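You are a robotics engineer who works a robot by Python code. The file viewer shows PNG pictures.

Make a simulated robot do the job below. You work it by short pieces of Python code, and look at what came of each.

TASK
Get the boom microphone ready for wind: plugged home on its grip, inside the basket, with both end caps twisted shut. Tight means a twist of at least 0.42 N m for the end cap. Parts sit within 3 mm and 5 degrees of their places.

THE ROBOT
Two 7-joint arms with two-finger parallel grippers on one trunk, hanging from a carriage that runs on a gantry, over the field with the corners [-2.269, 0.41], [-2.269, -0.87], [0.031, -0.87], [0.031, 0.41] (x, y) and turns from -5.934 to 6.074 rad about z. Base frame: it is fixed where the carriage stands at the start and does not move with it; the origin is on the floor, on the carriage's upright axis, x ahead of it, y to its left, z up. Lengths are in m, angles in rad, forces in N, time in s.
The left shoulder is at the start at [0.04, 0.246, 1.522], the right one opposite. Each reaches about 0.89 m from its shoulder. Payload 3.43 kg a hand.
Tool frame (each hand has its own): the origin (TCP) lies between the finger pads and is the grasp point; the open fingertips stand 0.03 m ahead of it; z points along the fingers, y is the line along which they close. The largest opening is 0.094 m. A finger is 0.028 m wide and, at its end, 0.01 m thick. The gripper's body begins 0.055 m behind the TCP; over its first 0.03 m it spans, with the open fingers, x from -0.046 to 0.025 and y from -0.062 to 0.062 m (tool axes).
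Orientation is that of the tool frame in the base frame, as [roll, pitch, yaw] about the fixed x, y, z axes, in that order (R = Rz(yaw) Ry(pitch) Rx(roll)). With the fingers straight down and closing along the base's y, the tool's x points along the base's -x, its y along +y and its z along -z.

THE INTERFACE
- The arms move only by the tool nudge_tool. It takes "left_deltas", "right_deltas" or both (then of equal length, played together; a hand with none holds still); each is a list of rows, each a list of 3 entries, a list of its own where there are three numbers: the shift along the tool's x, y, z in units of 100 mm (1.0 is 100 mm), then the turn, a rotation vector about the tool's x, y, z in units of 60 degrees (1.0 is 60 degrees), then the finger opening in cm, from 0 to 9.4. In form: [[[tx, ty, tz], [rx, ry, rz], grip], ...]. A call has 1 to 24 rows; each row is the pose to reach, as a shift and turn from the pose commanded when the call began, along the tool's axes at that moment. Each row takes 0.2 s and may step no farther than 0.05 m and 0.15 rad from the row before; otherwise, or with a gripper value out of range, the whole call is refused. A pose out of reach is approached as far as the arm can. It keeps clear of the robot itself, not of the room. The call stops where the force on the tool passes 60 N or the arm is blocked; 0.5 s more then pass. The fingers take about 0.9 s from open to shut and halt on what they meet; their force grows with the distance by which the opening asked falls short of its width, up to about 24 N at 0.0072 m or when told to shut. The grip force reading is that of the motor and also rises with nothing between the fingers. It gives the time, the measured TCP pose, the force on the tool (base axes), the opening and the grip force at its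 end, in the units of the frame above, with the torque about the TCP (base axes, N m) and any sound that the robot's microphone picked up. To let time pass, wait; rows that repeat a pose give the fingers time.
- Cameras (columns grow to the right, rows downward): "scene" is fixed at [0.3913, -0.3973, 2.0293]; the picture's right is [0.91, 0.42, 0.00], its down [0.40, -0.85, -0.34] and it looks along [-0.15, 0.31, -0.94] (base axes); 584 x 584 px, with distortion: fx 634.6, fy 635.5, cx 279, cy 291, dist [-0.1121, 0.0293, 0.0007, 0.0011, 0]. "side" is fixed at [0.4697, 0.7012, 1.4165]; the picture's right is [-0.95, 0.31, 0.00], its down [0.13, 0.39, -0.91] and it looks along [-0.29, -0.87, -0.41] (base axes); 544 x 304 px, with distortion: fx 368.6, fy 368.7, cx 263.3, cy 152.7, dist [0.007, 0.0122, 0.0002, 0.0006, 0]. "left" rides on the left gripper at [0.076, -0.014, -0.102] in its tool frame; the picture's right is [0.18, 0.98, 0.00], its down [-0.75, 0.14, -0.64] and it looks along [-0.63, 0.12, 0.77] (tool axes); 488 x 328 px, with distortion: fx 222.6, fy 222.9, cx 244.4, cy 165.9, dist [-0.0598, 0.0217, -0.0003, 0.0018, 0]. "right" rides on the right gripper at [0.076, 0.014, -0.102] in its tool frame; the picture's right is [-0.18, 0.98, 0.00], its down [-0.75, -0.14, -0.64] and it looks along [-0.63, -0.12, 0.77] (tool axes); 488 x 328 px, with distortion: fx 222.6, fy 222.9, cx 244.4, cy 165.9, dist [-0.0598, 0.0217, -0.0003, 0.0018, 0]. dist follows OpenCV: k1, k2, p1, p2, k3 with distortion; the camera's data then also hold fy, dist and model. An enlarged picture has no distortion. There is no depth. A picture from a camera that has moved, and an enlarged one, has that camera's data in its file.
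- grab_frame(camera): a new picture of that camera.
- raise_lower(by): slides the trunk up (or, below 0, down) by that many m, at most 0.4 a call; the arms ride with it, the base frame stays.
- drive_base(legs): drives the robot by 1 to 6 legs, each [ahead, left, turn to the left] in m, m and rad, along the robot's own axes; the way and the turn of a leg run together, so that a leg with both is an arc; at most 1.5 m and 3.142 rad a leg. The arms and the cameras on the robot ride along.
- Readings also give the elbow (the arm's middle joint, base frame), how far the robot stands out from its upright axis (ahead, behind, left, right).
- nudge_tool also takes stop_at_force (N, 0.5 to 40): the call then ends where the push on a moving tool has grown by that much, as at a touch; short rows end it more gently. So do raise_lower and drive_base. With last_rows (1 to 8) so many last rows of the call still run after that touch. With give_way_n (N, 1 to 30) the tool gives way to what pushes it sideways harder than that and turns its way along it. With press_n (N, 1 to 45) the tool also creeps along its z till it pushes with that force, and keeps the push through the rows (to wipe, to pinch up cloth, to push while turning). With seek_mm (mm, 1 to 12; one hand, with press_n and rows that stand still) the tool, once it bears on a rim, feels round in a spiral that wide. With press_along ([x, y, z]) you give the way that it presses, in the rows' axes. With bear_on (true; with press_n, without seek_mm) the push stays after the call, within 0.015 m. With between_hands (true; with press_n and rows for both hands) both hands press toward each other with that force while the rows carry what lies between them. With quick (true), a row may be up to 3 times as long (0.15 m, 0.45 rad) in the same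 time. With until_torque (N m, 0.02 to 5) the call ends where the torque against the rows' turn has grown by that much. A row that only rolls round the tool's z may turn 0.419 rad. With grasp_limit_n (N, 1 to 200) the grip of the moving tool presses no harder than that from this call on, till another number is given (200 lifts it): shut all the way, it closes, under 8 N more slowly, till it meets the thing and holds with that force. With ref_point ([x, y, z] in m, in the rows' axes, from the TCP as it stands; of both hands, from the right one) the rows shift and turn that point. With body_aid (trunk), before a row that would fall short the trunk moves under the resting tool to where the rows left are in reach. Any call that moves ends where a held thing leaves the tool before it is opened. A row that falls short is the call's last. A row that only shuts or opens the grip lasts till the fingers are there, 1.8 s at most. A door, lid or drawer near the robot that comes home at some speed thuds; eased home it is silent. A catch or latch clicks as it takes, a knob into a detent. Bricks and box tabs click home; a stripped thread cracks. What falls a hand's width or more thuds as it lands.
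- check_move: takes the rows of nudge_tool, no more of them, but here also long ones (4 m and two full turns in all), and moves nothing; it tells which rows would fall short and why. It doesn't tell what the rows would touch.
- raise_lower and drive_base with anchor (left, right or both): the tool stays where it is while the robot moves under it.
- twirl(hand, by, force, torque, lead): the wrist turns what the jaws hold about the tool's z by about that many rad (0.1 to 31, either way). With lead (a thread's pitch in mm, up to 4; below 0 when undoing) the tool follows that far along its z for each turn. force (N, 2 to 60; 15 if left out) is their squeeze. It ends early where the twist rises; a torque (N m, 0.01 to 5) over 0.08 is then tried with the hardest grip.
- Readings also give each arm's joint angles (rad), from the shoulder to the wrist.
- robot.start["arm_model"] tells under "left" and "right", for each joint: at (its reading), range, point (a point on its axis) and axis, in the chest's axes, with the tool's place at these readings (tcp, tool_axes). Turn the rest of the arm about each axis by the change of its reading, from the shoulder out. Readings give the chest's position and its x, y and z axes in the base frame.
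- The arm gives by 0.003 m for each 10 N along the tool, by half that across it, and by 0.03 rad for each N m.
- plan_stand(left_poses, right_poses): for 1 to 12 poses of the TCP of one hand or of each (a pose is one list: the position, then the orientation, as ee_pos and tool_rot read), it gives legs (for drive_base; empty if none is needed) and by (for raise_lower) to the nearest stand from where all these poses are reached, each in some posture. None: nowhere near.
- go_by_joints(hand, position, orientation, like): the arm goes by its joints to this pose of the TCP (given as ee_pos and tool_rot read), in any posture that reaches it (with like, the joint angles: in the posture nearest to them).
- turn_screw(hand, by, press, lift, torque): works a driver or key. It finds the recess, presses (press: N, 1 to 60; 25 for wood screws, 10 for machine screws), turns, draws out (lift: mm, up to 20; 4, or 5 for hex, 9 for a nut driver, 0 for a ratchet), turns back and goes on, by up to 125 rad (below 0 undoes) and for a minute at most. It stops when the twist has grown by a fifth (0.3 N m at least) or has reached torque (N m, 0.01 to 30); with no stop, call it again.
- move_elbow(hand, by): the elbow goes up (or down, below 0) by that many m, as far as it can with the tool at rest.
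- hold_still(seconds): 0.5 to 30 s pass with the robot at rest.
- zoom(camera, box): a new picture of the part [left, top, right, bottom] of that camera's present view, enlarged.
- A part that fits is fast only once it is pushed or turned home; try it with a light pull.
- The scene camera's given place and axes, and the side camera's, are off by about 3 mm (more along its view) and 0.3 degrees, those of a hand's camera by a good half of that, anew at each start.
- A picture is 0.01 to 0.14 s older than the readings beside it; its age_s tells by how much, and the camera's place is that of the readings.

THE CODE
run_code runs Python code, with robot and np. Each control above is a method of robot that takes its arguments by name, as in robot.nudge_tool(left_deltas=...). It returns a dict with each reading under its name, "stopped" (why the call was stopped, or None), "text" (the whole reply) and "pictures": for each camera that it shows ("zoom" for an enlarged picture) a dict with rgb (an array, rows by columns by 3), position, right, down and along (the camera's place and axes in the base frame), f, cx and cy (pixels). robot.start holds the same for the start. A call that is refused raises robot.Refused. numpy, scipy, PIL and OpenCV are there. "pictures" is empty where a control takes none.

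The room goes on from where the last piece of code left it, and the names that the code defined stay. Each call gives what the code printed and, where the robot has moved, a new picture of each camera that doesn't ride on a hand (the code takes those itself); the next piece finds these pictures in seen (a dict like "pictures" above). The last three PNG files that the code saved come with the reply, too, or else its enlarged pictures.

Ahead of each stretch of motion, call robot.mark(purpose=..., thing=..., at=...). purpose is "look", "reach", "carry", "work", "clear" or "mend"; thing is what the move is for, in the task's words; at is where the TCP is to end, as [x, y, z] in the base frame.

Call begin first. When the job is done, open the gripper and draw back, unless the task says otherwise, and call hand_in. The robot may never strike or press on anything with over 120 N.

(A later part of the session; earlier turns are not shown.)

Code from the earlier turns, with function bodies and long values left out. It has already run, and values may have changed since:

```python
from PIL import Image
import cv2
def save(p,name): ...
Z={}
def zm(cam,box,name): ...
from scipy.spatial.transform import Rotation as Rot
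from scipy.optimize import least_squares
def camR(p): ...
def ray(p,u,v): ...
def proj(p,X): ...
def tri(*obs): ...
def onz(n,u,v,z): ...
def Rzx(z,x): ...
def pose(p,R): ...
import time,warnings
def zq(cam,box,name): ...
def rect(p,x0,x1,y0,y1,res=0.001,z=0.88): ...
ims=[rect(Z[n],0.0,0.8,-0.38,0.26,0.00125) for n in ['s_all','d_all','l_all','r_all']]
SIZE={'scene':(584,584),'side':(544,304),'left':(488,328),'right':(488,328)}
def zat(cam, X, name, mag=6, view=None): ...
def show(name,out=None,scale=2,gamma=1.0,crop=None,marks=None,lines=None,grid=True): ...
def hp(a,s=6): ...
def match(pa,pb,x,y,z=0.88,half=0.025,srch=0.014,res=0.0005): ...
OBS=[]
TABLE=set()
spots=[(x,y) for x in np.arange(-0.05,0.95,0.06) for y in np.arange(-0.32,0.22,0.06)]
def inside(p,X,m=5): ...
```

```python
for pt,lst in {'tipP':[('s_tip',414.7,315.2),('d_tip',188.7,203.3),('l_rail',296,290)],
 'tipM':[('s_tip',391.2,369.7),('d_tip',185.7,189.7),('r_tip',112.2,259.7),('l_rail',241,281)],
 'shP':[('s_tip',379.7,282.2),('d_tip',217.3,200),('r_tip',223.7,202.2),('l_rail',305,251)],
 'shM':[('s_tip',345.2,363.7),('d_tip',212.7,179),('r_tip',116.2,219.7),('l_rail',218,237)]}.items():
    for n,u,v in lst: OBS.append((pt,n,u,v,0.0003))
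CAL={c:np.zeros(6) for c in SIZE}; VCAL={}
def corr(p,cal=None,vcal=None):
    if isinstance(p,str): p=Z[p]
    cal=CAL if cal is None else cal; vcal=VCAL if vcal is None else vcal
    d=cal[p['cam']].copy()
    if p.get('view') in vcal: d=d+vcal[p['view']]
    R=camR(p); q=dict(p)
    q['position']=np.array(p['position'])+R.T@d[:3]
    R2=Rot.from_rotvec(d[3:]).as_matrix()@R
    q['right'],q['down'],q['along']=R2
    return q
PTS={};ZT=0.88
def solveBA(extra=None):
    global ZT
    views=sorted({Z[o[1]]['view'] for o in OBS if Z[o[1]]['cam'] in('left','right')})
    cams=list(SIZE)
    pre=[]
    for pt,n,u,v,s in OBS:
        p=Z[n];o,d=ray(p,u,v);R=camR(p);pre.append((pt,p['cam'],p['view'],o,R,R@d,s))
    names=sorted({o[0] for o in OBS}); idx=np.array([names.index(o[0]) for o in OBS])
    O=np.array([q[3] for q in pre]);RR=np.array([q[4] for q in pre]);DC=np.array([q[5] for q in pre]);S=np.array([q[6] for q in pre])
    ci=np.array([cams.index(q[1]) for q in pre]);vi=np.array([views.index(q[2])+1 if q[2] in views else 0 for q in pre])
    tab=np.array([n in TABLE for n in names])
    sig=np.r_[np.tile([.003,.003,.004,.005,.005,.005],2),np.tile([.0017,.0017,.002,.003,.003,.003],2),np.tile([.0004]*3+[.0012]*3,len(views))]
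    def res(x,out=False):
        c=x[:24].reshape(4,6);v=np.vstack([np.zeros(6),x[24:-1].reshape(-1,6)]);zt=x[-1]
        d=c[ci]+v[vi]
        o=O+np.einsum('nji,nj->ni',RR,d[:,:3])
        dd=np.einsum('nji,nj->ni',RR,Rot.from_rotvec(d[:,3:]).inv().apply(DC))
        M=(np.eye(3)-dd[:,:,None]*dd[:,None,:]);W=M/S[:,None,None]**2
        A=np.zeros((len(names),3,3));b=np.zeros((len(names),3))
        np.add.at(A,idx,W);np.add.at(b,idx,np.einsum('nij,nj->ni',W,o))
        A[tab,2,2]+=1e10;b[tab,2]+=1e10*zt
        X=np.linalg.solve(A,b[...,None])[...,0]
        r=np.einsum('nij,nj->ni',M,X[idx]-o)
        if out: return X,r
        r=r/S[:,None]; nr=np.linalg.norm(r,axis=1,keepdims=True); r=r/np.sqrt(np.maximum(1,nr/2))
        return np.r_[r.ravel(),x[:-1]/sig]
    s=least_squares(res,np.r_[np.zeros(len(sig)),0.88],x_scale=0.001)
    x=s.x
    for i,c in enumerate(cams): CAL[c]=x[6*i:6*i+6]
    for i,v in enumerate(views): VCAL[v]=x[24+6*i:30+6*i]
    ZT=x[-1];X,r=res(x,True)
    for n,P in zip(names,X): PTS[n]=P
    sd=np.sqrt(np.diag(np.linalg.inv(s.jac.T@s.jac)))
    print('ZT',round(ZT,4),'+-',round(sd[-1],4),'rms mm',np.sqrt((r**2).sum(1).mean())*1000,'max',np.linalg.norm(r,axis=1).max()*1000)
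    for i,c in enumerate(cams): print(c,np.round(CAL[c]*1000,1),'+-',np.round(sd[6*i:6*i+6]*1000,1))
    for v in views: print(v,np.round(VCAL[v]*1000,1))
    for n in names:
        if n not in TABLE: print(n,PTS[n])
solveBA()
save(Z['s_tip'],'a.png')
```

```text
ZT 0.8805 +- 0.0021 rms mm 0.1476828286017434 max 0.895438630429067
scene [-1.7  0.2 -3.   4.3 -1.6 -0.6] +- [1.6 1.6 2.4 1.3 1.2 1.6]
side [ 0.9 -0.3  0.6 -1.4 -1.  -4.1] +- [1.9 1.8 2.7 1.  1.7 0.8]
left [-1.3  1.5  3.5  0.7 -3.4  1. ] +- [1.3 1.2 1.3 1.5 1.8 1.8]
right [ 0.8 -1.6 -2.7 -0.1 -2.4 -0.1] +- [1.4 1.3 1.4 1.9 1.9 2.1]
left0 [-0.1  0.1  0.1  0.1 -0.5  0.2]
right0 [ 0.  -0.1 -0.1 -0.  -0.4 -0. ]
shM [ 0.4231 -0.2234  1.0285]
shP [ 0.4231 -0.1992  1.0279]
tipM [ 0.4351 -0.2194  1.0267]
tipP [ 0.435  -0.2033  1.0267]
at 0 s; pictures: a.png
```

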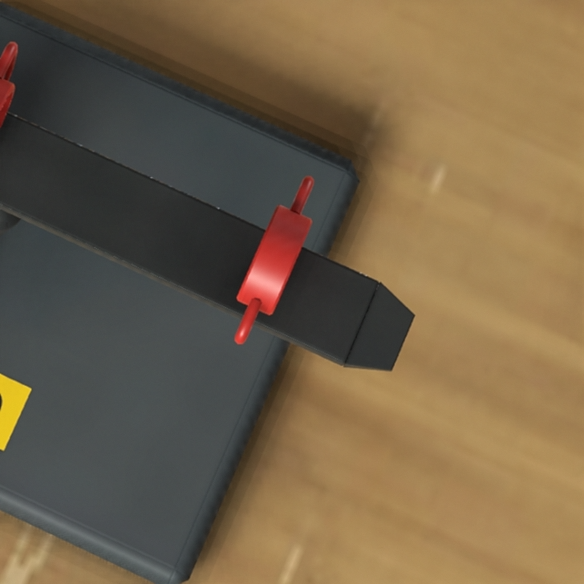

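```python
zat('scene',[0.275,-0.211,1.045],'s_sock');zat('side',[0.275,-0.211,1.045],'d_sock')
show('s_sock','a.png',2,0.6,crop=(50,100,550,480));show('d_sock','b.png',3,0.6,crop=(120,30,460,280))
def T(*obs):
    return tri(*[(corr(n),u,v) for n,u,v in obs])
def ony(n,u,v,y):
    o,d=ray(corr(n),u,v);return o+d*(y-o[1])/d[1]
def onZ(n,u,v,z):
    o,d=ray(corr(n),u,v);return o+d*(z-o[2])/d[2]
print(ony('d_tip',218,211.7,-0.1993),ony('d_tip',189.3,208.3,-0.2033))
```

```text
[ 0.4234 -0.1993  1.0229] [ 0.435  -0.2033  1.0245]
at 0 s; pictures: a.png, b.png
```

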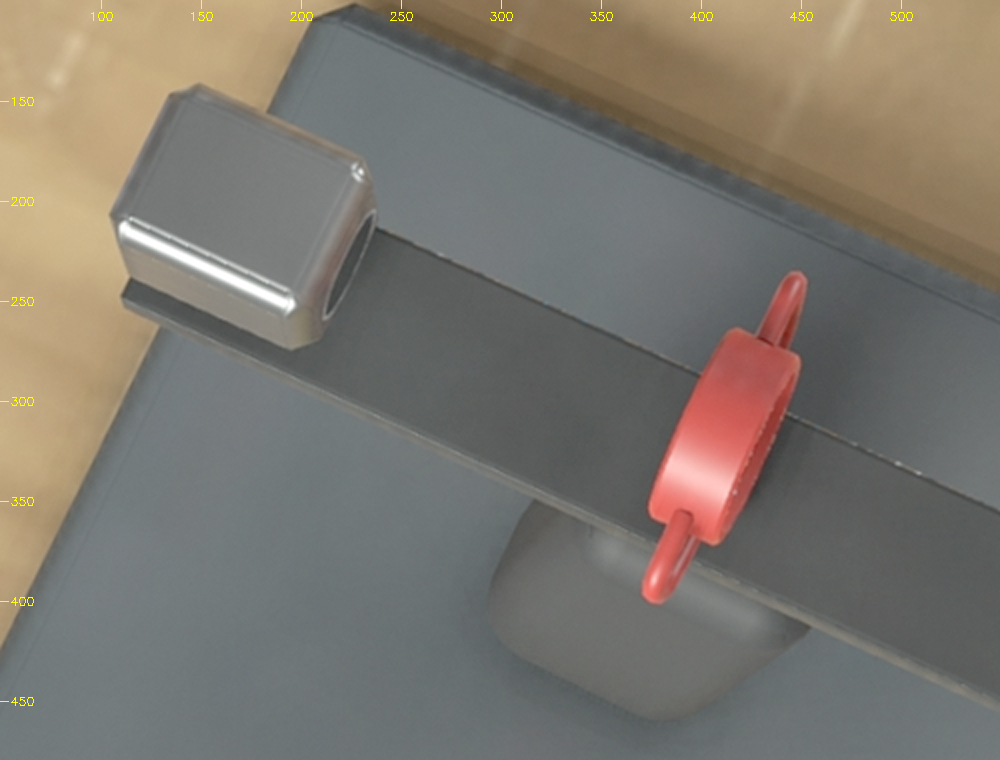

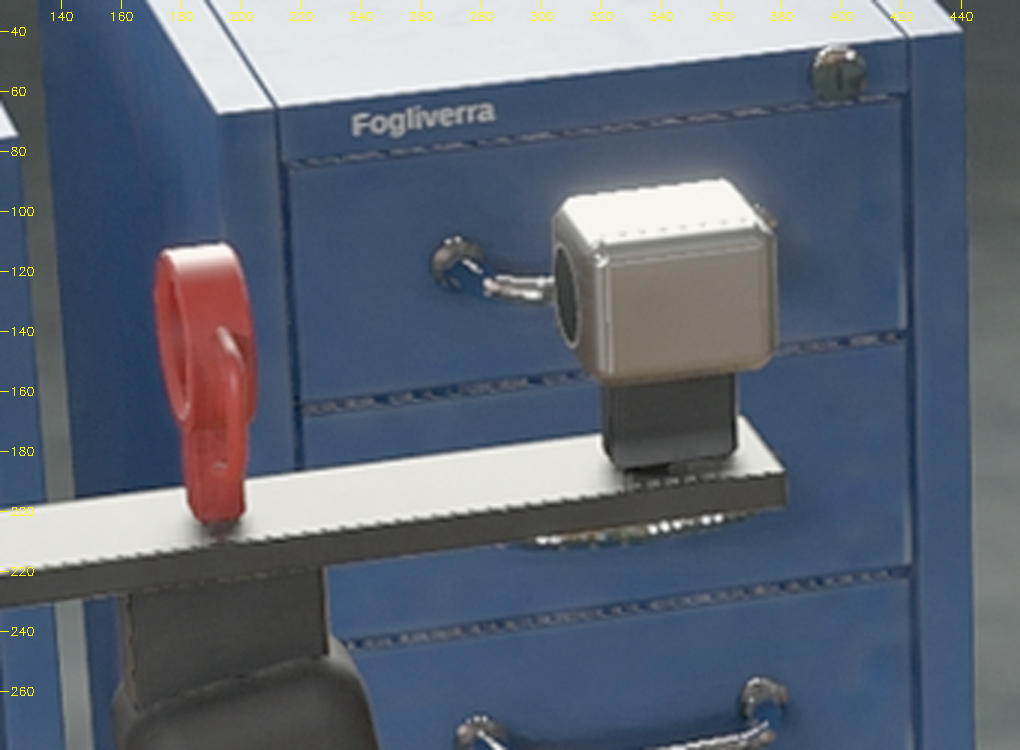

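```python
def C(x,y,ox,oy,s): return ((x+0.5)/s-0.5+ox,(y+0.5)/s-0.5+oy)
print('sock mouth',T(('s_sock',*C(350,265,50,100,2)),('d_sock',*C(567,296,120,30,3))))
print('rail rear -y top',T(('s_sock',*C(123,295,50,100,2)),('d_sock',*C(746,417,120,30,3))))
print('rail rear +y top',ony('d_sock',*C(785,471,120,30,3),-0.1993),ony('d_sock',*C(787,503,120,30,3),-0.1993))
print('neck',ony('d_sock',*C(131,600,120,30,3),-0.2113+0.004),ony('d_sock',*C(326,572,120,30,3),-0.2113+0.004),ony('d_sock',*C(328,655,120,30,3),-0.2113+0.004))
def circ(c,ax,r,n=48):
    ax=np.array(ax,float);ax/=np.linalg.norm(ax);a=np.cross(ax,[0.01,0.02,1] if abs(ax[2])<0.9 else [1,0,0]);a/=np.linalg.norm(a);b=np.cross(ax,a)
    t=np.linspace(0,2*np.pi,n+1)[:,None];return np.array(c)+r*(np.cos(t)*a+np.sin(t)*b)
def over(name,curves,out=None,**k):
    p=corr(name);return show(name,out,lines=[proj(p,c) for c in curves],**k)
YA,ZA=-0.2113,1.055
cur=[circ([x,YA,ZA],[1,0,0],r) for x in(0.3905,0.4005,0.3065,0.3165) for r in(0.0145,0.012)]+[circ([0.2535,YA,ZA],[1,0,0],0.0075)]
a=over('s_sock',cur,scale=2,crop=(50,100,550,420),gamma=.6);b=over('d_sock',cur,scale=3,crop=(120,70,453,220),gamma=.6)
Image.fromarray(np.vstack([a[:,:999],b[:,:999]])).save('a.png')
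a=over('r_tip',cur,scale=2,crop=(0,50,488,250),gamma=.6);b=over('l_rail',cur,scale=2,crop=(0,80,488,240),gamma=.6)
Image.fromarray(np.vstack([a,b])).save('b.png')
```

```text
sock mouth (array([ 0.2553, -0.2116,  1.0566]), [0.0, 0.0])
rail rear -y top (array([ 0.2252, -0.2229,  1.0286]), [0.0, 0.0])
rail rear +y top [ 0.2255 -0.1993  1.029 ] [ 0.2254 -0.1993  1.0237]
neck [ 0.3245 -0.2073  1.0184] [ 0.295  -0.2073  1.0188] [ 0.2954 -0.2073  1.0052]
at 0 s; pictures: a.png, b.png
```

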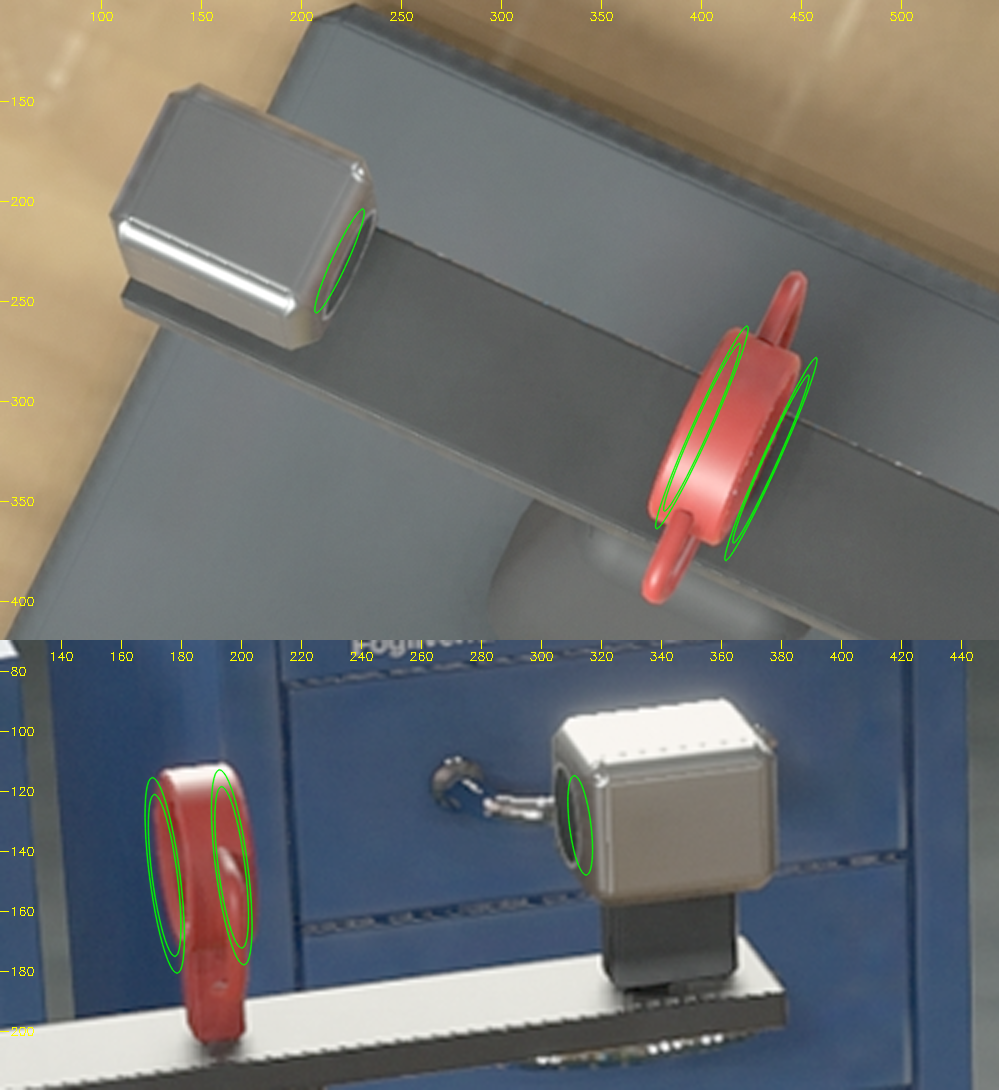

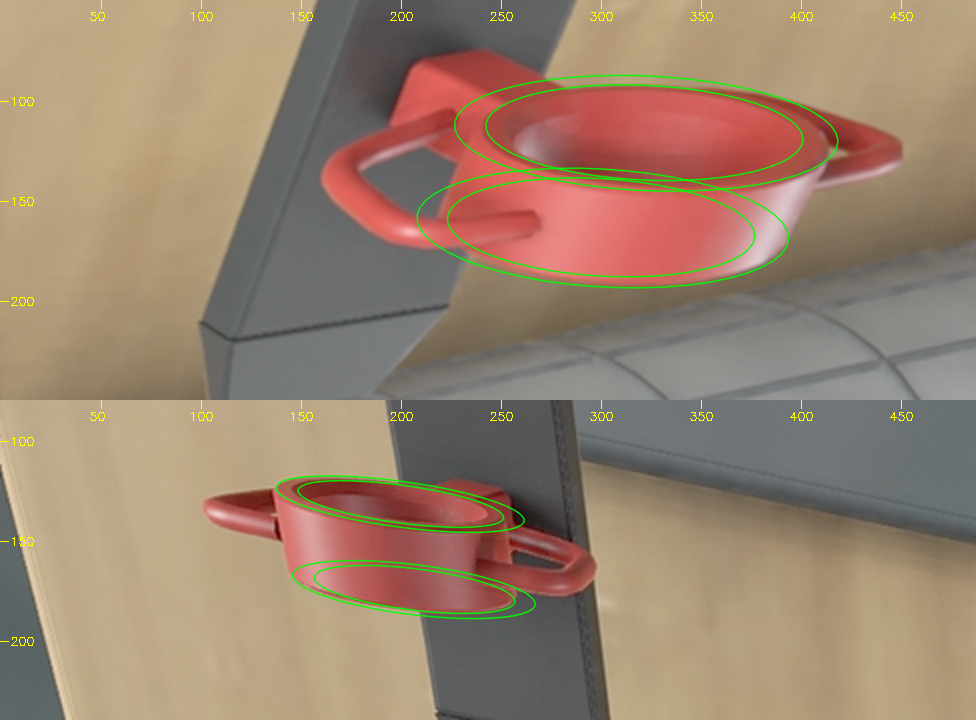

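```python
ZA=1.0565
zat('scene',[0.16,0.035,0.905],'s_mp');zat('side',[0.16,0.035,0.905],'d_mp');zat('scene',[0.29,-0.06,0.905],'s_mf');zat('side',[0.29,-0.06,0.905],'d_mf')
P0=T(('s_mic',133,52),('d_mic',470,177))[0];P1=T(('s_mic',417,541),('d_mic',90,108))[0]
print(P0,P1,np.linalg.norm(P1-P0))
def cyl_curves(p,A,B,r):
    ax=(B-A)/np.linalg.norm(B-A);cs=[circ(A,ax,r),circ(B,ax,r)]
    v=np.array(p['position'])-A;v-=ax*(v@ax);D=np.linalg.norm(v);v/=D;w=np.cross(ax,v);c=r/D;s=np.sqrt(1-c*c)
    for sg in(1,-1): n=c*v+sg*s*w;cs.append(np.array([A+r*n,B+r*n]))
    return cs
def mic_curves(n,P0,P1,r=0.0095,rp=0.0065,lp=0.012):
    ax=(P1-P0)/np.linalg.norm(P1-P0);p=corr(n)
    return cyl_curves(p,P0,P0+ax*lp,rp)+cyl_curves(p,P0+ax*lp,P1,r)
a=over('s_mp',mic_curves('s_mp',P0,P1),scale=2,crop=(150,140,450,440),gamma=.6);b=over('s_mf',mic_curves('s_mf',P0,P1),scale=2,crop=(150,140,450,440),gamma=.6)
Image.fromarray(np.hstack([a,b])).save('a.png')
a=over('d_mp',mic_curves('d_mp',P0,P1),scale=2,crop=(150,60,450,240),gamma=.6);b=over('d_mf',mic_curves('d_mf',P0,P1),scale=2,crop=(120,60,420,240),gamma=.6)
Image.fromarray(np.hstack([b,a])).save('b.png')
```

```text
[0.136  0.0476 0.9039] [ 0.3141 -0.0844  0.9038] 0.2216681729576272
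at 0 s; pictures: a.png, b.png
```

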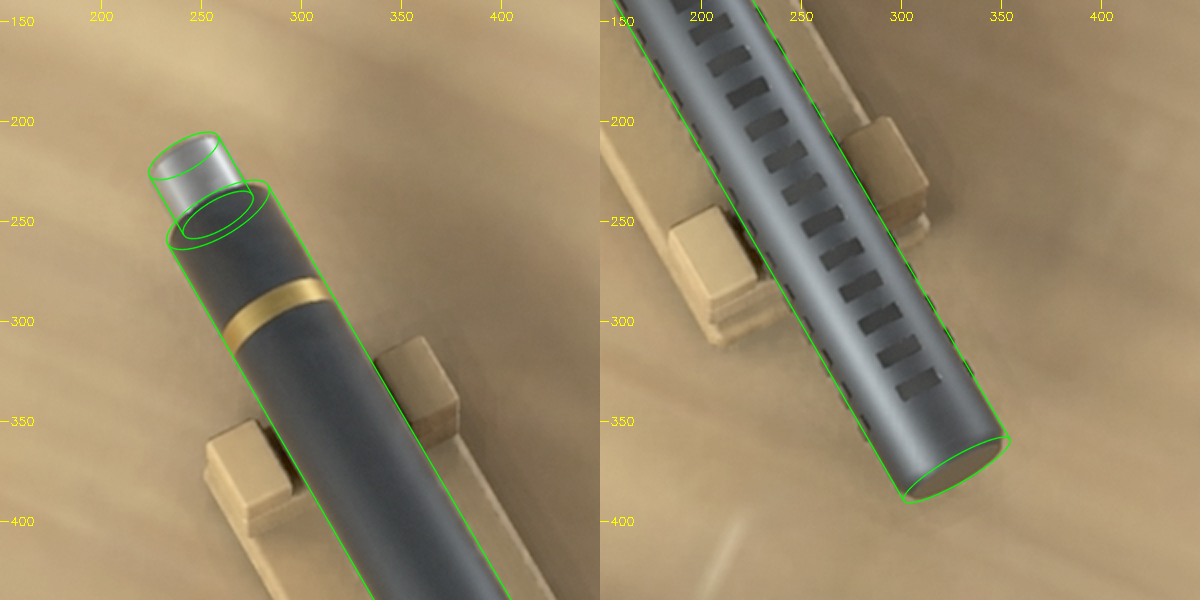

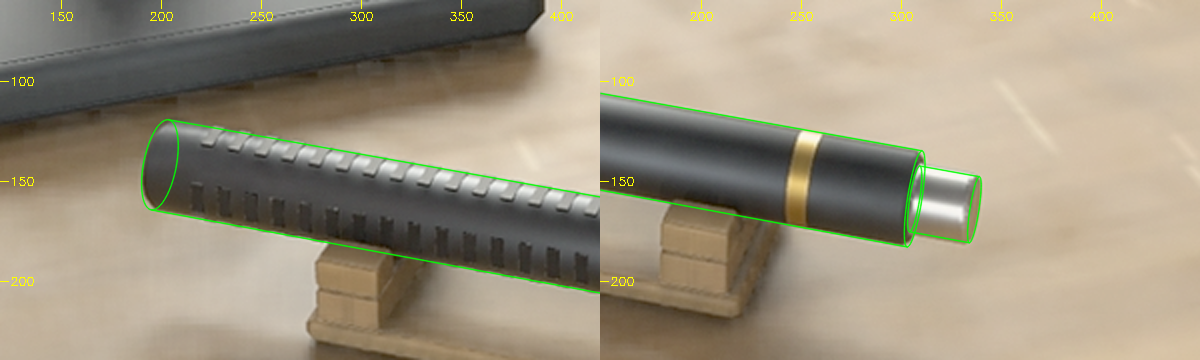

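```python
def fit_circle(obs,c0,ax0,r0,fixr=False):
    pass
zat('scene',[0.552,-0.16,0.92],'s_b0');zat('scene',[0.53,0.12,0.92],'s_b1');zat('side',[0.53,0.12,0.92],'d_b1',mag=4)
zat('right',[0.552,-0.16,0.92],'r_b0',view='right0');zat('left',[0.552,-0.16,0.92],'l_b0',view='left0',mag=5);zat('left',[0.53,0.12,0.92],'l_b1',view='left0',mag=5)
B0=np.array([0.552,-0.158,0.9205]);B1=np.array([0.530,0.121,0.9205]);RB=0.040
def bshow():
    f=lambda n,**k:over(n,cyl_curves(corr(n),B0,B1,RB),gamma=.6,**k)
    Image.fromarray(np.hstack([f('s_b0',scale=2,crop=(130,130,450,450)),f('s_b1',scale=2,crop=(130,130,450,450))])).save('a.png')
    f('d_b1',out='b.png',scale=3,crop=(130,30,430,304))
    Image.fromarray(np.vstack([f('r_b0',scale=2),np.hstack([f('l_b0',scale=2,crop=(122,40,366,290)),f('l_b1',scale=2,crop=(122,40,366,290))])])).save('c.png')
bshow()
```

```text
at 0 s; pictures: a.png, b.png, c.png
```

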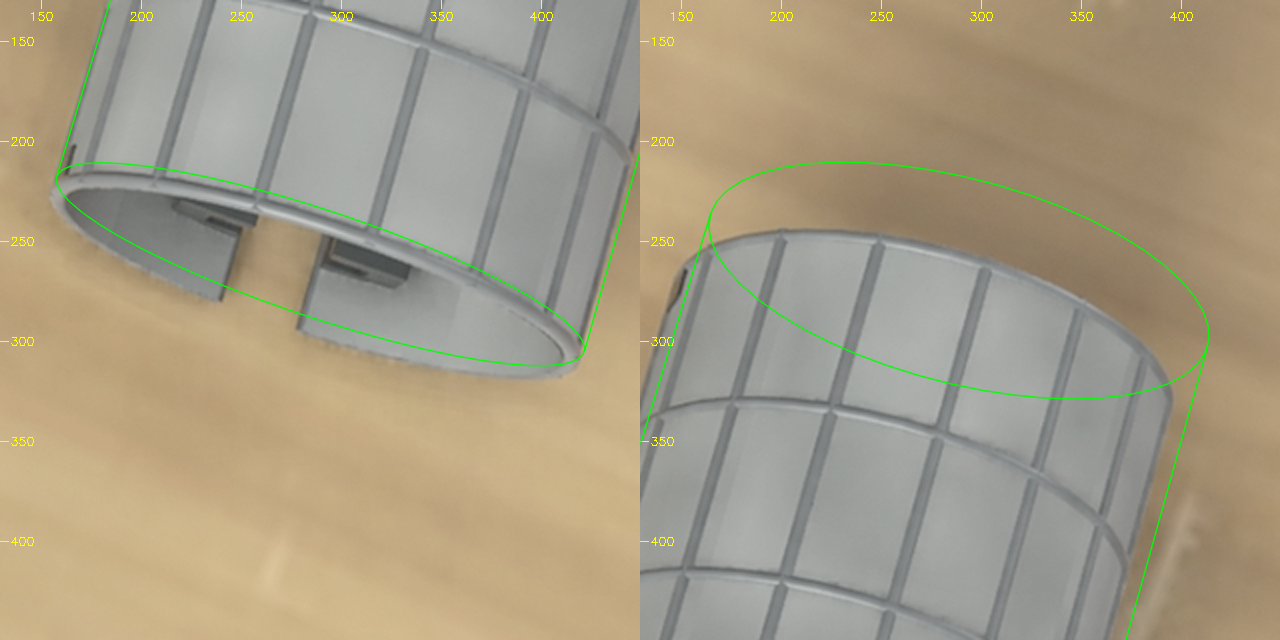

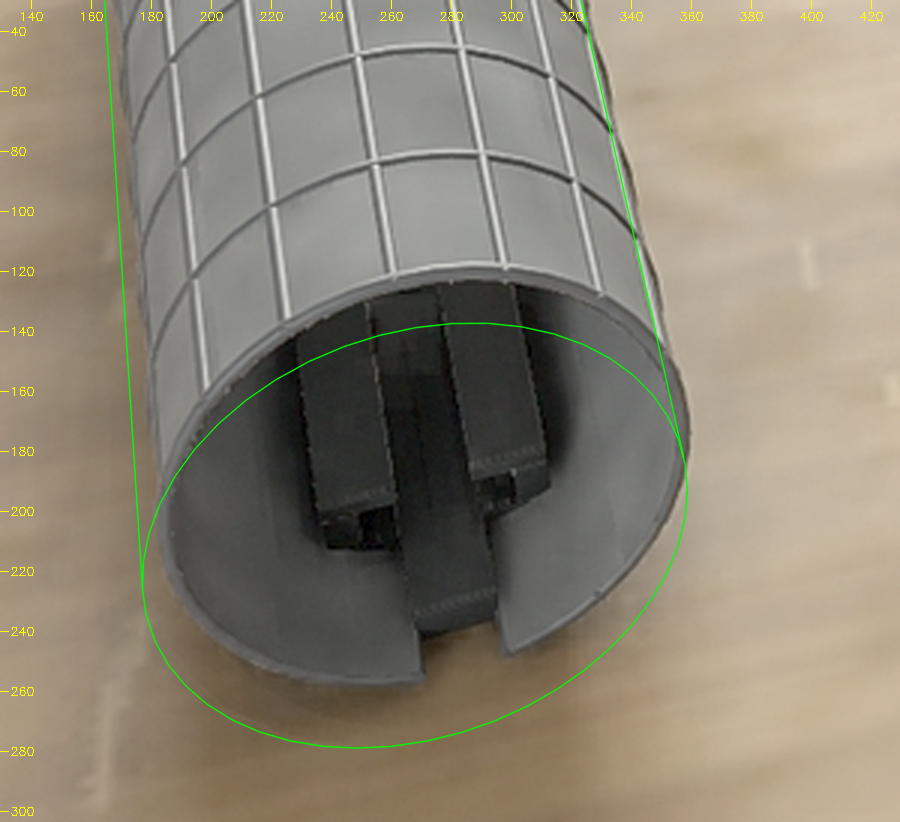

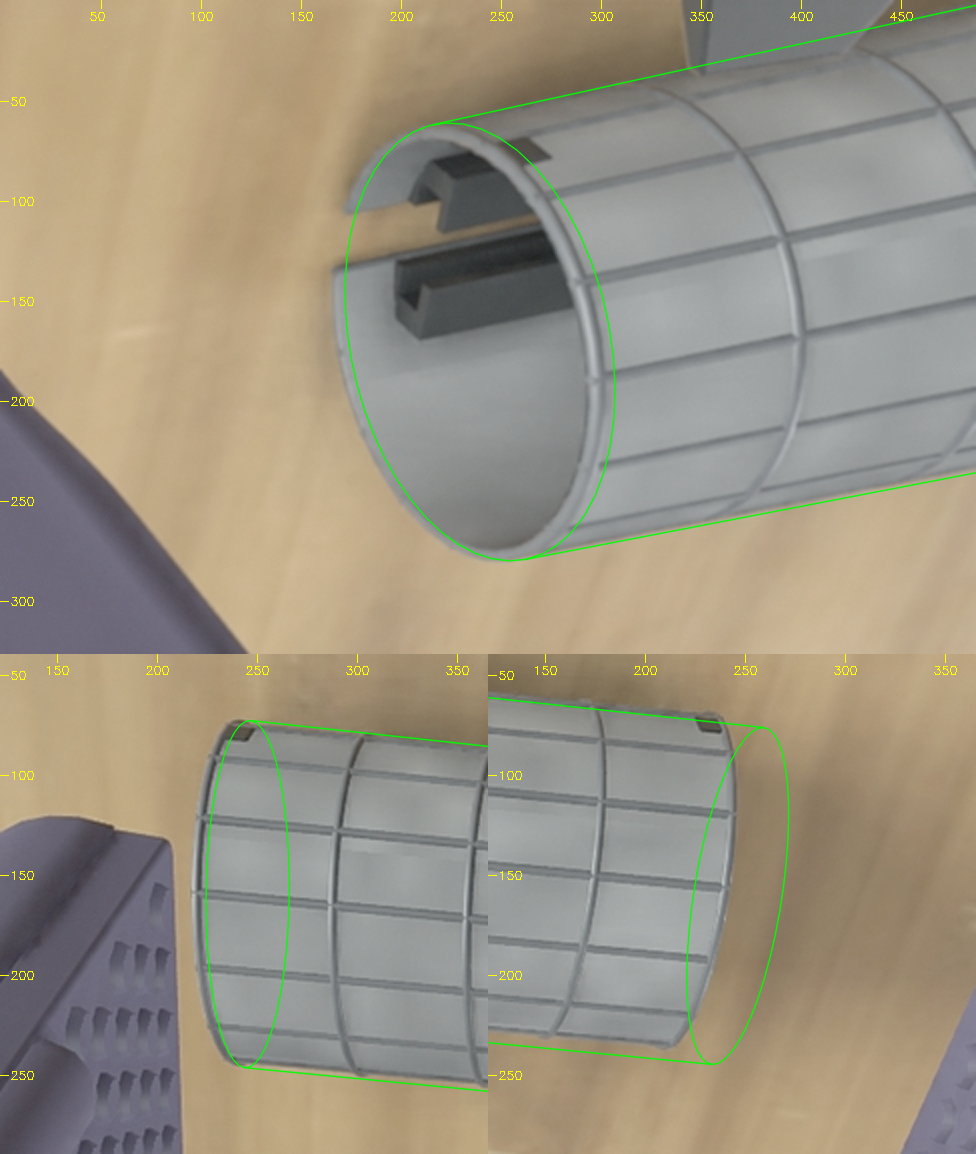

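```python
def circ_res(n,uv,c,ax,r):
    p=corr(n);q=proj(p,circ(c,ax,r,720));sc=np.linalg.norm(c-p['position'])/p['f']
    out=[]
    for u in uv:
        d=np.linalg.norm(q-u,axis=1);i=min(d.argmin(),719);t=q[i+1]-q[i];t/=np.linalg.norm(t)
        out.append((t[0]*(u[1]-q[i,1])-t[1]*(u[0]-q[i,0]))*sc*1000)
    return out
o0=[('s_b0',[C(x,y,130,130,2) for x,y in[(52,198),(100,252),(160,281),(221,302),(298,330),(400,358),(500,377),(560,374),(583,350)]]),
    ('r_b0',[C(x,y,0,0,2) for x,y in[(345,211),(372,163),(410,131),(445,124),(333,270),(333,320),(345,390),(375,465),(420,525),(470,557),(510,561)]])]
o1=[('s_b1',[C(x-640,y,130,130,2) for x,y in[(690,255),(740,236),(810,229),(900,237),(1000,261),(1090,302),(1150,350),(1173,398)]]),
    ('d_b1',[C(x,y,130,30,3) for x,y in[(157,520),(185,598),(240,650),(320,678),(420,683),(510,656),(600,599),(660,525),(689,440)]])]
def f(x):
    a,b,r=x[:3],x[3:6],x[6];o=[]
    for n,uv in o0:o+=circ_res(n,np.array(uv),a,b-a,r)
    for n,uv in o1:o+=circ_res(n,np.array(uv),b,b-a,r)
    return o
s=least_squares(f,np.r_[0.552,-0.161,0.9205,0.527,0.109,0.9205,0.04],x_scale=0.001,diff_step=1e-4);B0,B1,RB=s.x[:3],s.x[3:6],s.x[6]
print(B0,B1,RB,np.linalg.norm(B1-B0),np.round(s.fun,1))
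ub=(B1-B0)/np.linalg.norm(B1-B0);wb=np.cross(ub,[0,0,1]);wb/=np.linalg.norm(wb);vb=np.cross(wb,ub)
loc=lambda X:np.round(np.array([(X-B0)@ub,(X-B0)@wb,(X-B0)@vb])*1000,1)
def onplane(n,u,v,P,N):
    o,d=ray(corr(n),u,v);return o+d*((P-o)@N)/(d@N)
for nm,a,b in [('slot-',(221,301),(346,212)),('slot+',(298,329),(334,270))]:
    X,e=T(('s_b0',*C(*a,130,130,2)),('r_b0',*C(*b,0,0,2)));print(nm,loc(X),e)
for a in[(423,683),(507,656)]: print('slot far',loc(onplane('d_b1',*C(*a,130,30,3),B1,ub)))
X,e=T(('s_b0',*C(409,268,130,130,2)),('r_b0',*C(420,338,0,0,2)));print('ch top outer',loc(X),e)
X,e=T(('s_b0',*C(403,287,130,130,2)),('r_b0',*C(396,320,0,0,2)));print('ch low outer',loc(X),e)
for s0 in (0.010,0.012):
  print(s0)
  for a in[(420,338),(429,286),(420,286),(416,312),(402,300),(396,320),(396,261),(439,228),(443,233),(455,181),(433,162),(410,200),(441,190)]: print(a,loc(onplane('r_b0',*C(*a,0,0,2),B0+ub*s0,ub)))
bshow()
show('r_b0','c.png',6,0.6,crop=(160,55,320,190))
```

```text
[ 0.552  -0.1606  0.921 ] [0.5283 0.108  0.921 ] 0.039878928052982605 0.26960773686803585 [ 0.3 -1.  -0.7 -0.  -0.1  0.  -0.1  0.3 -1.1  0.2  0.8  0.  -1.  -0.1 -0.2 -0.3 -0.2  0.   0.2  0.3 -0.   0.3  0.2  0.  -0.3 -0.3 -0.  -0.1  0.1 -0.6 -0.4
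 -0.3  0.6  0.4  0.  -0.5 -0.3]
slot- [  0.2  -6.  -39.1] [0.1, 0.1]
slot+ [ -0.3   6.4 -38.4] [0.1, 0.1]
slot far [269.6   6.8 -40.2]
slot far [269.6  -6.3 -39.6]
ch top outer [ 11.9  18.4 -27.5] [0.6, 0.6]
ch low outer [ 10.9  19.2 -35.1] [0.1, 0.1]
0.01
(420, 338) [ 10.   17.  -25.4]
(429, 286) [ 10.    5.5 -26. ]
(420, 286) [ 10.    7.1 -28.6]
(416, 312) [ 10.   12.7 -28.1]
(402, 300) [ 10.   12.9 -32.9]
(396, 320) [ 10.   17.9 -33.5]
(396, 261) [ 10.    6.5 -37.1]
(439, 228) [ 10.   -6.9 -26.7]
(443, 233) [ 10.   -6.6 -25.3]
(455, 181) [ 10.  -17.9 -25.1]
(433, 162) [ 10.  -18.  -32.3]
(410, 200) [ 10.   -7.4 -36.6]
(441, 190) [ 10.  -14.1 -28.4]
0.012
(420, 338) [ 12.   19.5 -28.5]
(429, 286) [ 12.    7.9 -29.1]
(420, 286) [ 12.    9.5 -31.7]
(416, 312) [ 12.   15.2 -31.2]
(402, 300) [ 12.   15.4 -36.1]
(396, 320) [ 12.   20.4 -36.6]
(396, 261) [ 12.    9.  -40.2]
(439, 228) [ 12.   -4.6 -29.8]
(443, 233) [ 12.   -4.3 -28.4]
(455, 181) [ 12.  -15.6 -28.2]
(433, 162) [ 12.  -15.7 -35.4]
(410, 200) [ 12.   -5.  -39.8]
(441, 190) [ 12.  -11.8 -31.5]
at 0 s; pictures: a.png, b.png, c.png
```

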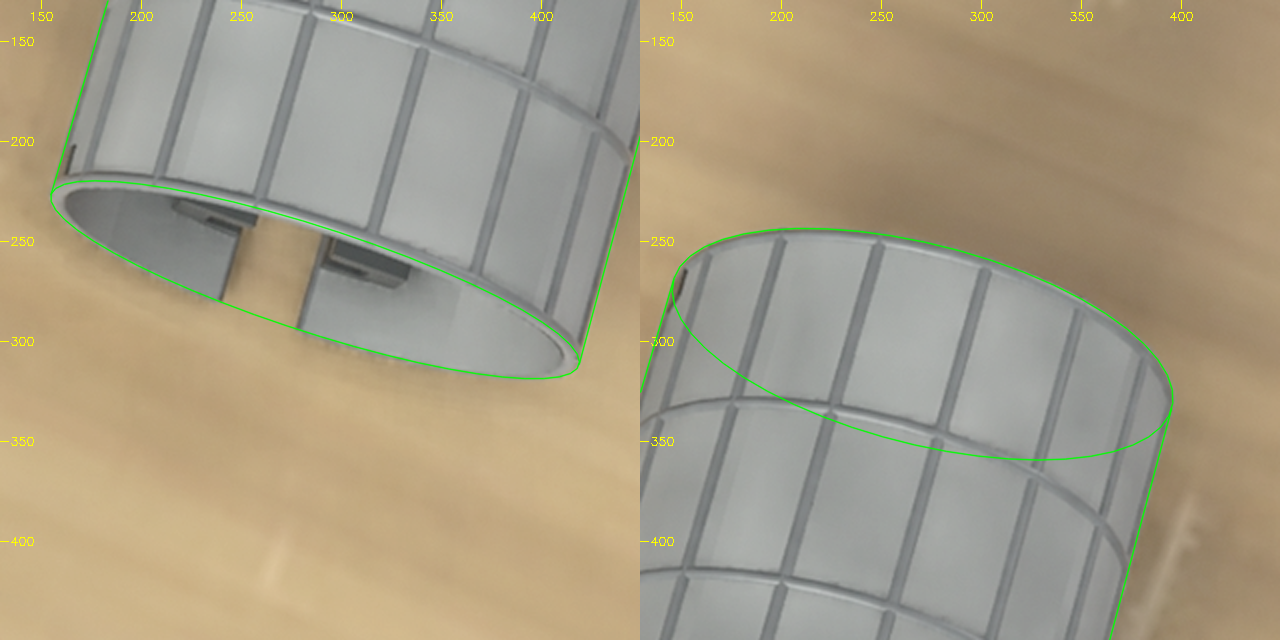

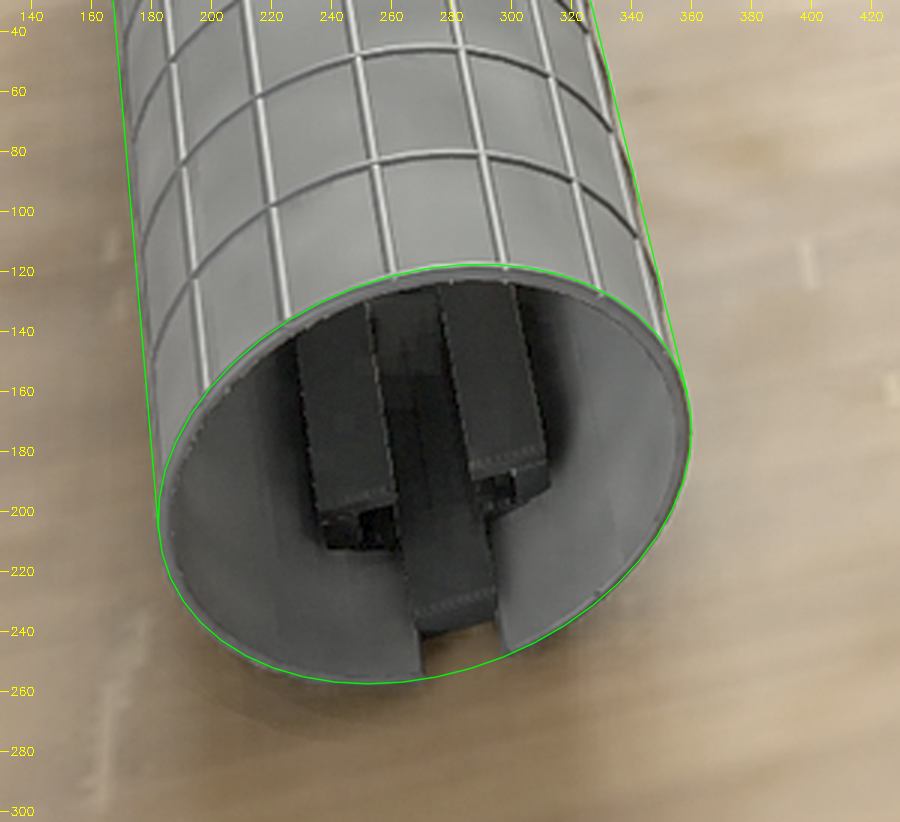

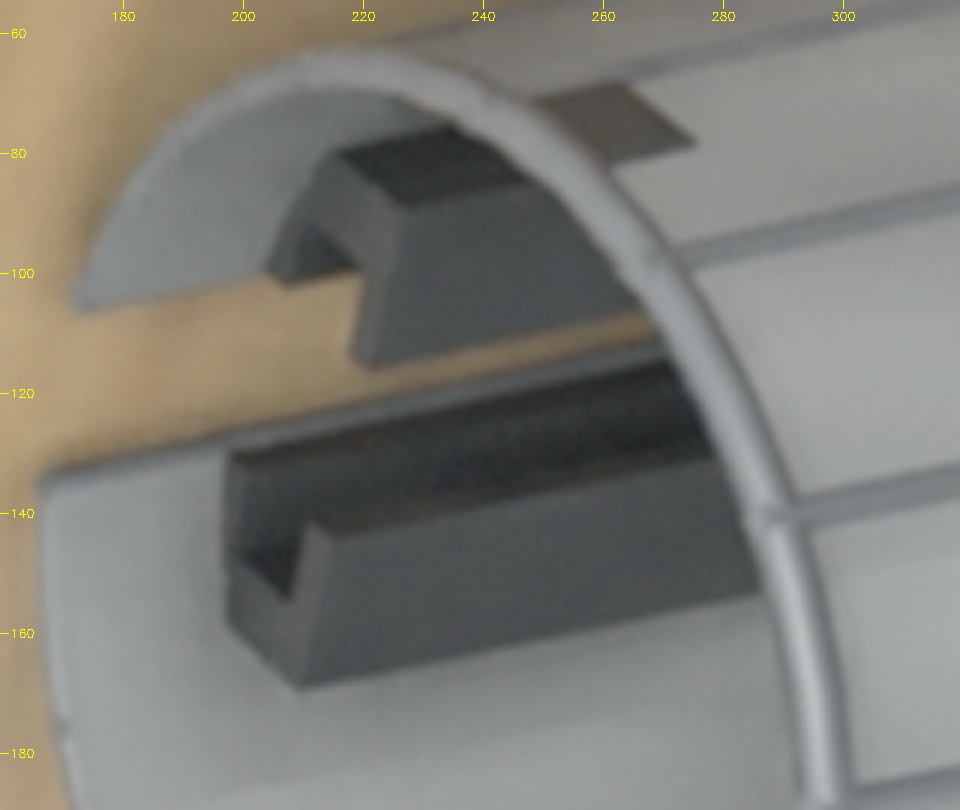

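```python
CA=T(('s_caps',131,163),('d_caps',400,83));CB=T(('s_caps',408,333),('d_caps',156,106));print(CA,CB)
CA=CA[0];CB=CB[0]
zat('scene',CB-[0,0,.03],'s_cB');zat('side',CB-[0,0,.03],'d_cB');zat('scene',CA-[0,0,.03],'s_cA');zat('side',CA-[0,0,.03],'d_cA')
def capc(c): return [circ([c[0],c[1],z],[0,0,1],r) for z,r in[(c[2],0.0145),(c[2]-0.002,0.016),(c[2]-0.013,0.016),(ZT,0.042),(ZT+0.008,0.042)]]
Image.fromarray(np.hstack([over('s_cA',capc(CA),scale=2,crop=(130,130,450,450),gamma=.6),over('s_cB',capc(CB),scale=2,crop=(130,130,450,450),gamma=.6)])).save('a.png')
Image.fromarray(np.hstack([over('d_cB',capc(CB),scale=3,crop=(165,60,385,250),gamma=.6),over('d_cA',capc(CA),scale=3,crop=(165,60,385,250),gamma=.6)])).save('b.png')
show('d_cB','c.png',5,0.5,crop=(165,60,385,250))
```

```text
(array([-0.0348, -0.2084,  0.9379]), [0.3, 0.3]) (array([ 0.0924, -0.2228,  0.9382]), [0.3, 0.3])
at 0 s; pictures: a.png, b.png, c.png
```

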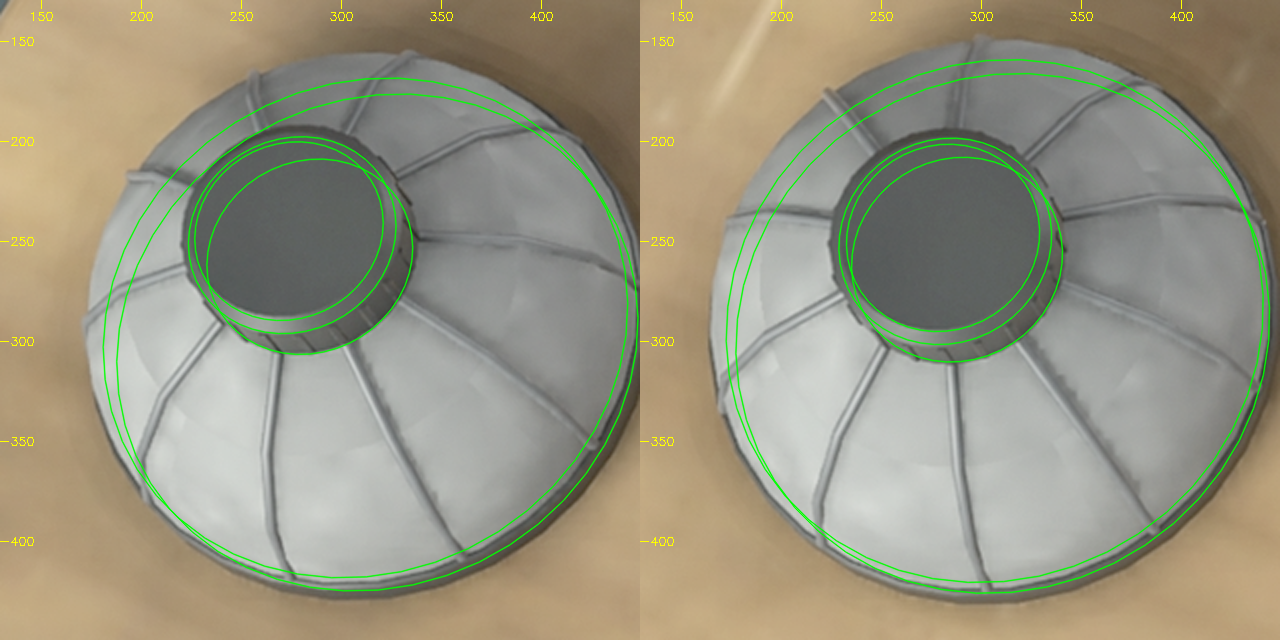

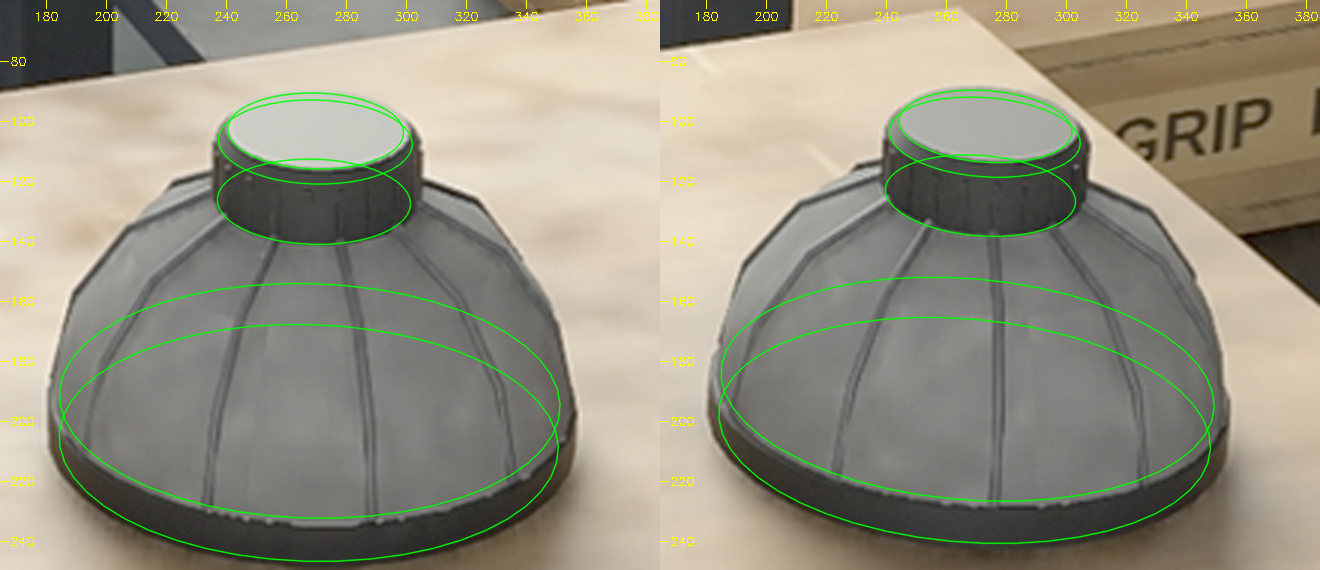

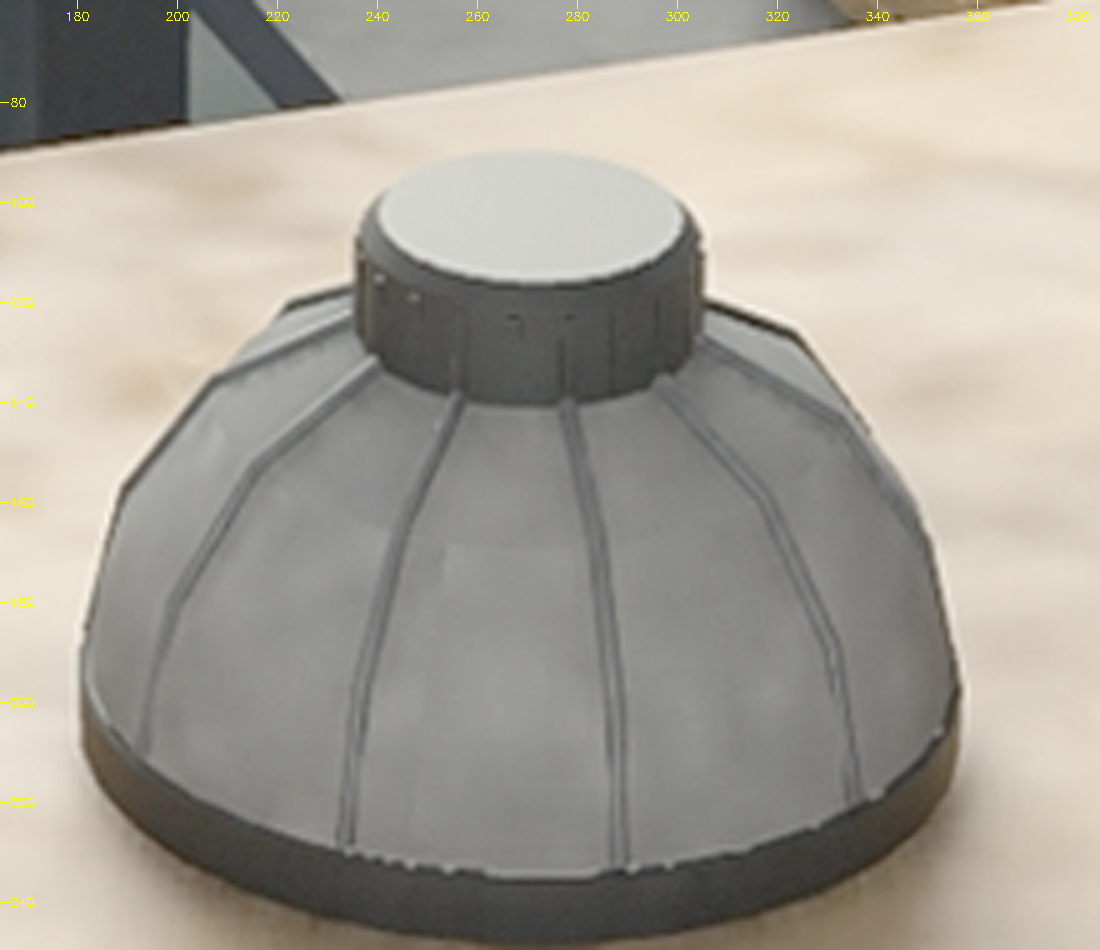

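```python
AM=robot.start['arm_model']
def rot(a,t):
    K=np.array([[0,-a[2],a[1]],[a[2],0,-a[0]],[-a[1],a[0],0]]);return np.eye(3)+np.sin(t)*K+(1-np.cos(t))*K@K
MD={}
for h in AM:
    m=AM[h];ax=np.array(m['axis'],float);ax/=np.linalg.norm(ax,axis=1,keepdims=True)
    U,S,Vt=np.linalg.svd(np.array(m['tool_axes']).T)
    MD[h]=dict(at=np.array(m['at']),rg=np.array(m['range']),pt=np.array(m['point']),ax=ax,tcp=np.array(m['tcp']),R=U@Vt)
def fk(h,q,stand=(0,0,0,1.5228)):
    m=MD[h];R=rot([0,0,1],stand[2]);t=np.array([stand[0],stand[1],stand[3]],float);P=[];A=[]
    for i in range(7):
        P.append(R@m['pt'][i]+t);A.append(R@m['ax'][i])
        Ri=rot(m['ax'][i],q[i]-m['at'][i]);t=t+R@(m['pt'][i]-Ri@m['pt'][i]);R=R@Ri
    return R@m['tcp']+t,R@m['R'],np.array(P),np.array(A)
def ik(h,p,R,q0,stand=(0,0,0,1.5228),it=60,center=0.0):
    m=MD[h];q=np.array(q0,float);lo,hi=m['rg'].T
    for k in range(it):
        x,Rx,P,A=fk(h,q,stand);e=np.r_[p-x,0.3*Rot.from_matrix(R@Rx.T).as_rotvec()]
        J=np.vstack([np.cross(A,x-P).T,0.3*A.T])
        if np.linalg.norm(e)<1e-5 and (center==0 or k>it*0.7):break
        w=np.ones(7)
        for _ in range(3):
            Jw=J*w;Ji=Jw.T@np.linalg.inv(Jw@Jw.T+1e-4*np.eye(6));dq=w*(Ji@e)
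            if center and k<it*0.7:
                g=-(np.exp(-(hi-q)/0.2)-np.exp(-(q-lo)/0.2))*center;dq+=w*((np.eye(7)-Ji@Jw)@g)
            bad=((q+dq>hi-0.01)|(q+dq<lo+0.01))&(w>0)
            if not bad.any():break
            w[bad]=0
        s=np.abs(dq).max()
        if s>0.3:dq*=0.3/s
        q=np.clip(q+dq,lo+0.01,hi-0.01)
    x,Rx,P,A=fk(h,q,stand)
    return q,np.linalg.norm(np.r_[p-x,0.3*Rot.from_matrix(R@Rx.T).as_rotvec()])
def margin(h,q): r=MD[h]['rg'];return np.minimum(q-r[:,0],r[:,1]-q)
for h in MD: print(h,fk(h,robot.start[h+'_joint angles'])[0],robot.start[h+'_ee_pos'])
zq('side',[380,0,544,92],'d_trunk')['view']='side';zq('scene',[0,0,290,290],'s_trunk')['view']='scene'
show('d_trunk','a.png',2);show('s_trunk','b.png',1.5)
for z in (1.1,1.2,1.25,1.3): print(z,proj(corr('side0'),[0,0,z]),proj(corr('scene0'),[0,0,z]))
```

```text
left [ 0.3912 -0.0286  1.313 ] [0.3912, -0.0295, 1.3124]
right [ 0.3305 -0.4611  1.2098] [0.3304, -0.4616, 1.2098]
1.1 [[358.3356 134.0721]] [[167.3389 184.2877]]
1.2 [[362.8948  92.5735]] [[156.879  151.9765]]
1.25 [[365.3618  70.2368]] [[150.9086 133.4615]]
1.3 [[367.9707  46.7214]] [[144.3518 113.0679]]
at 0 s; pictures: a.png, b.png
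```

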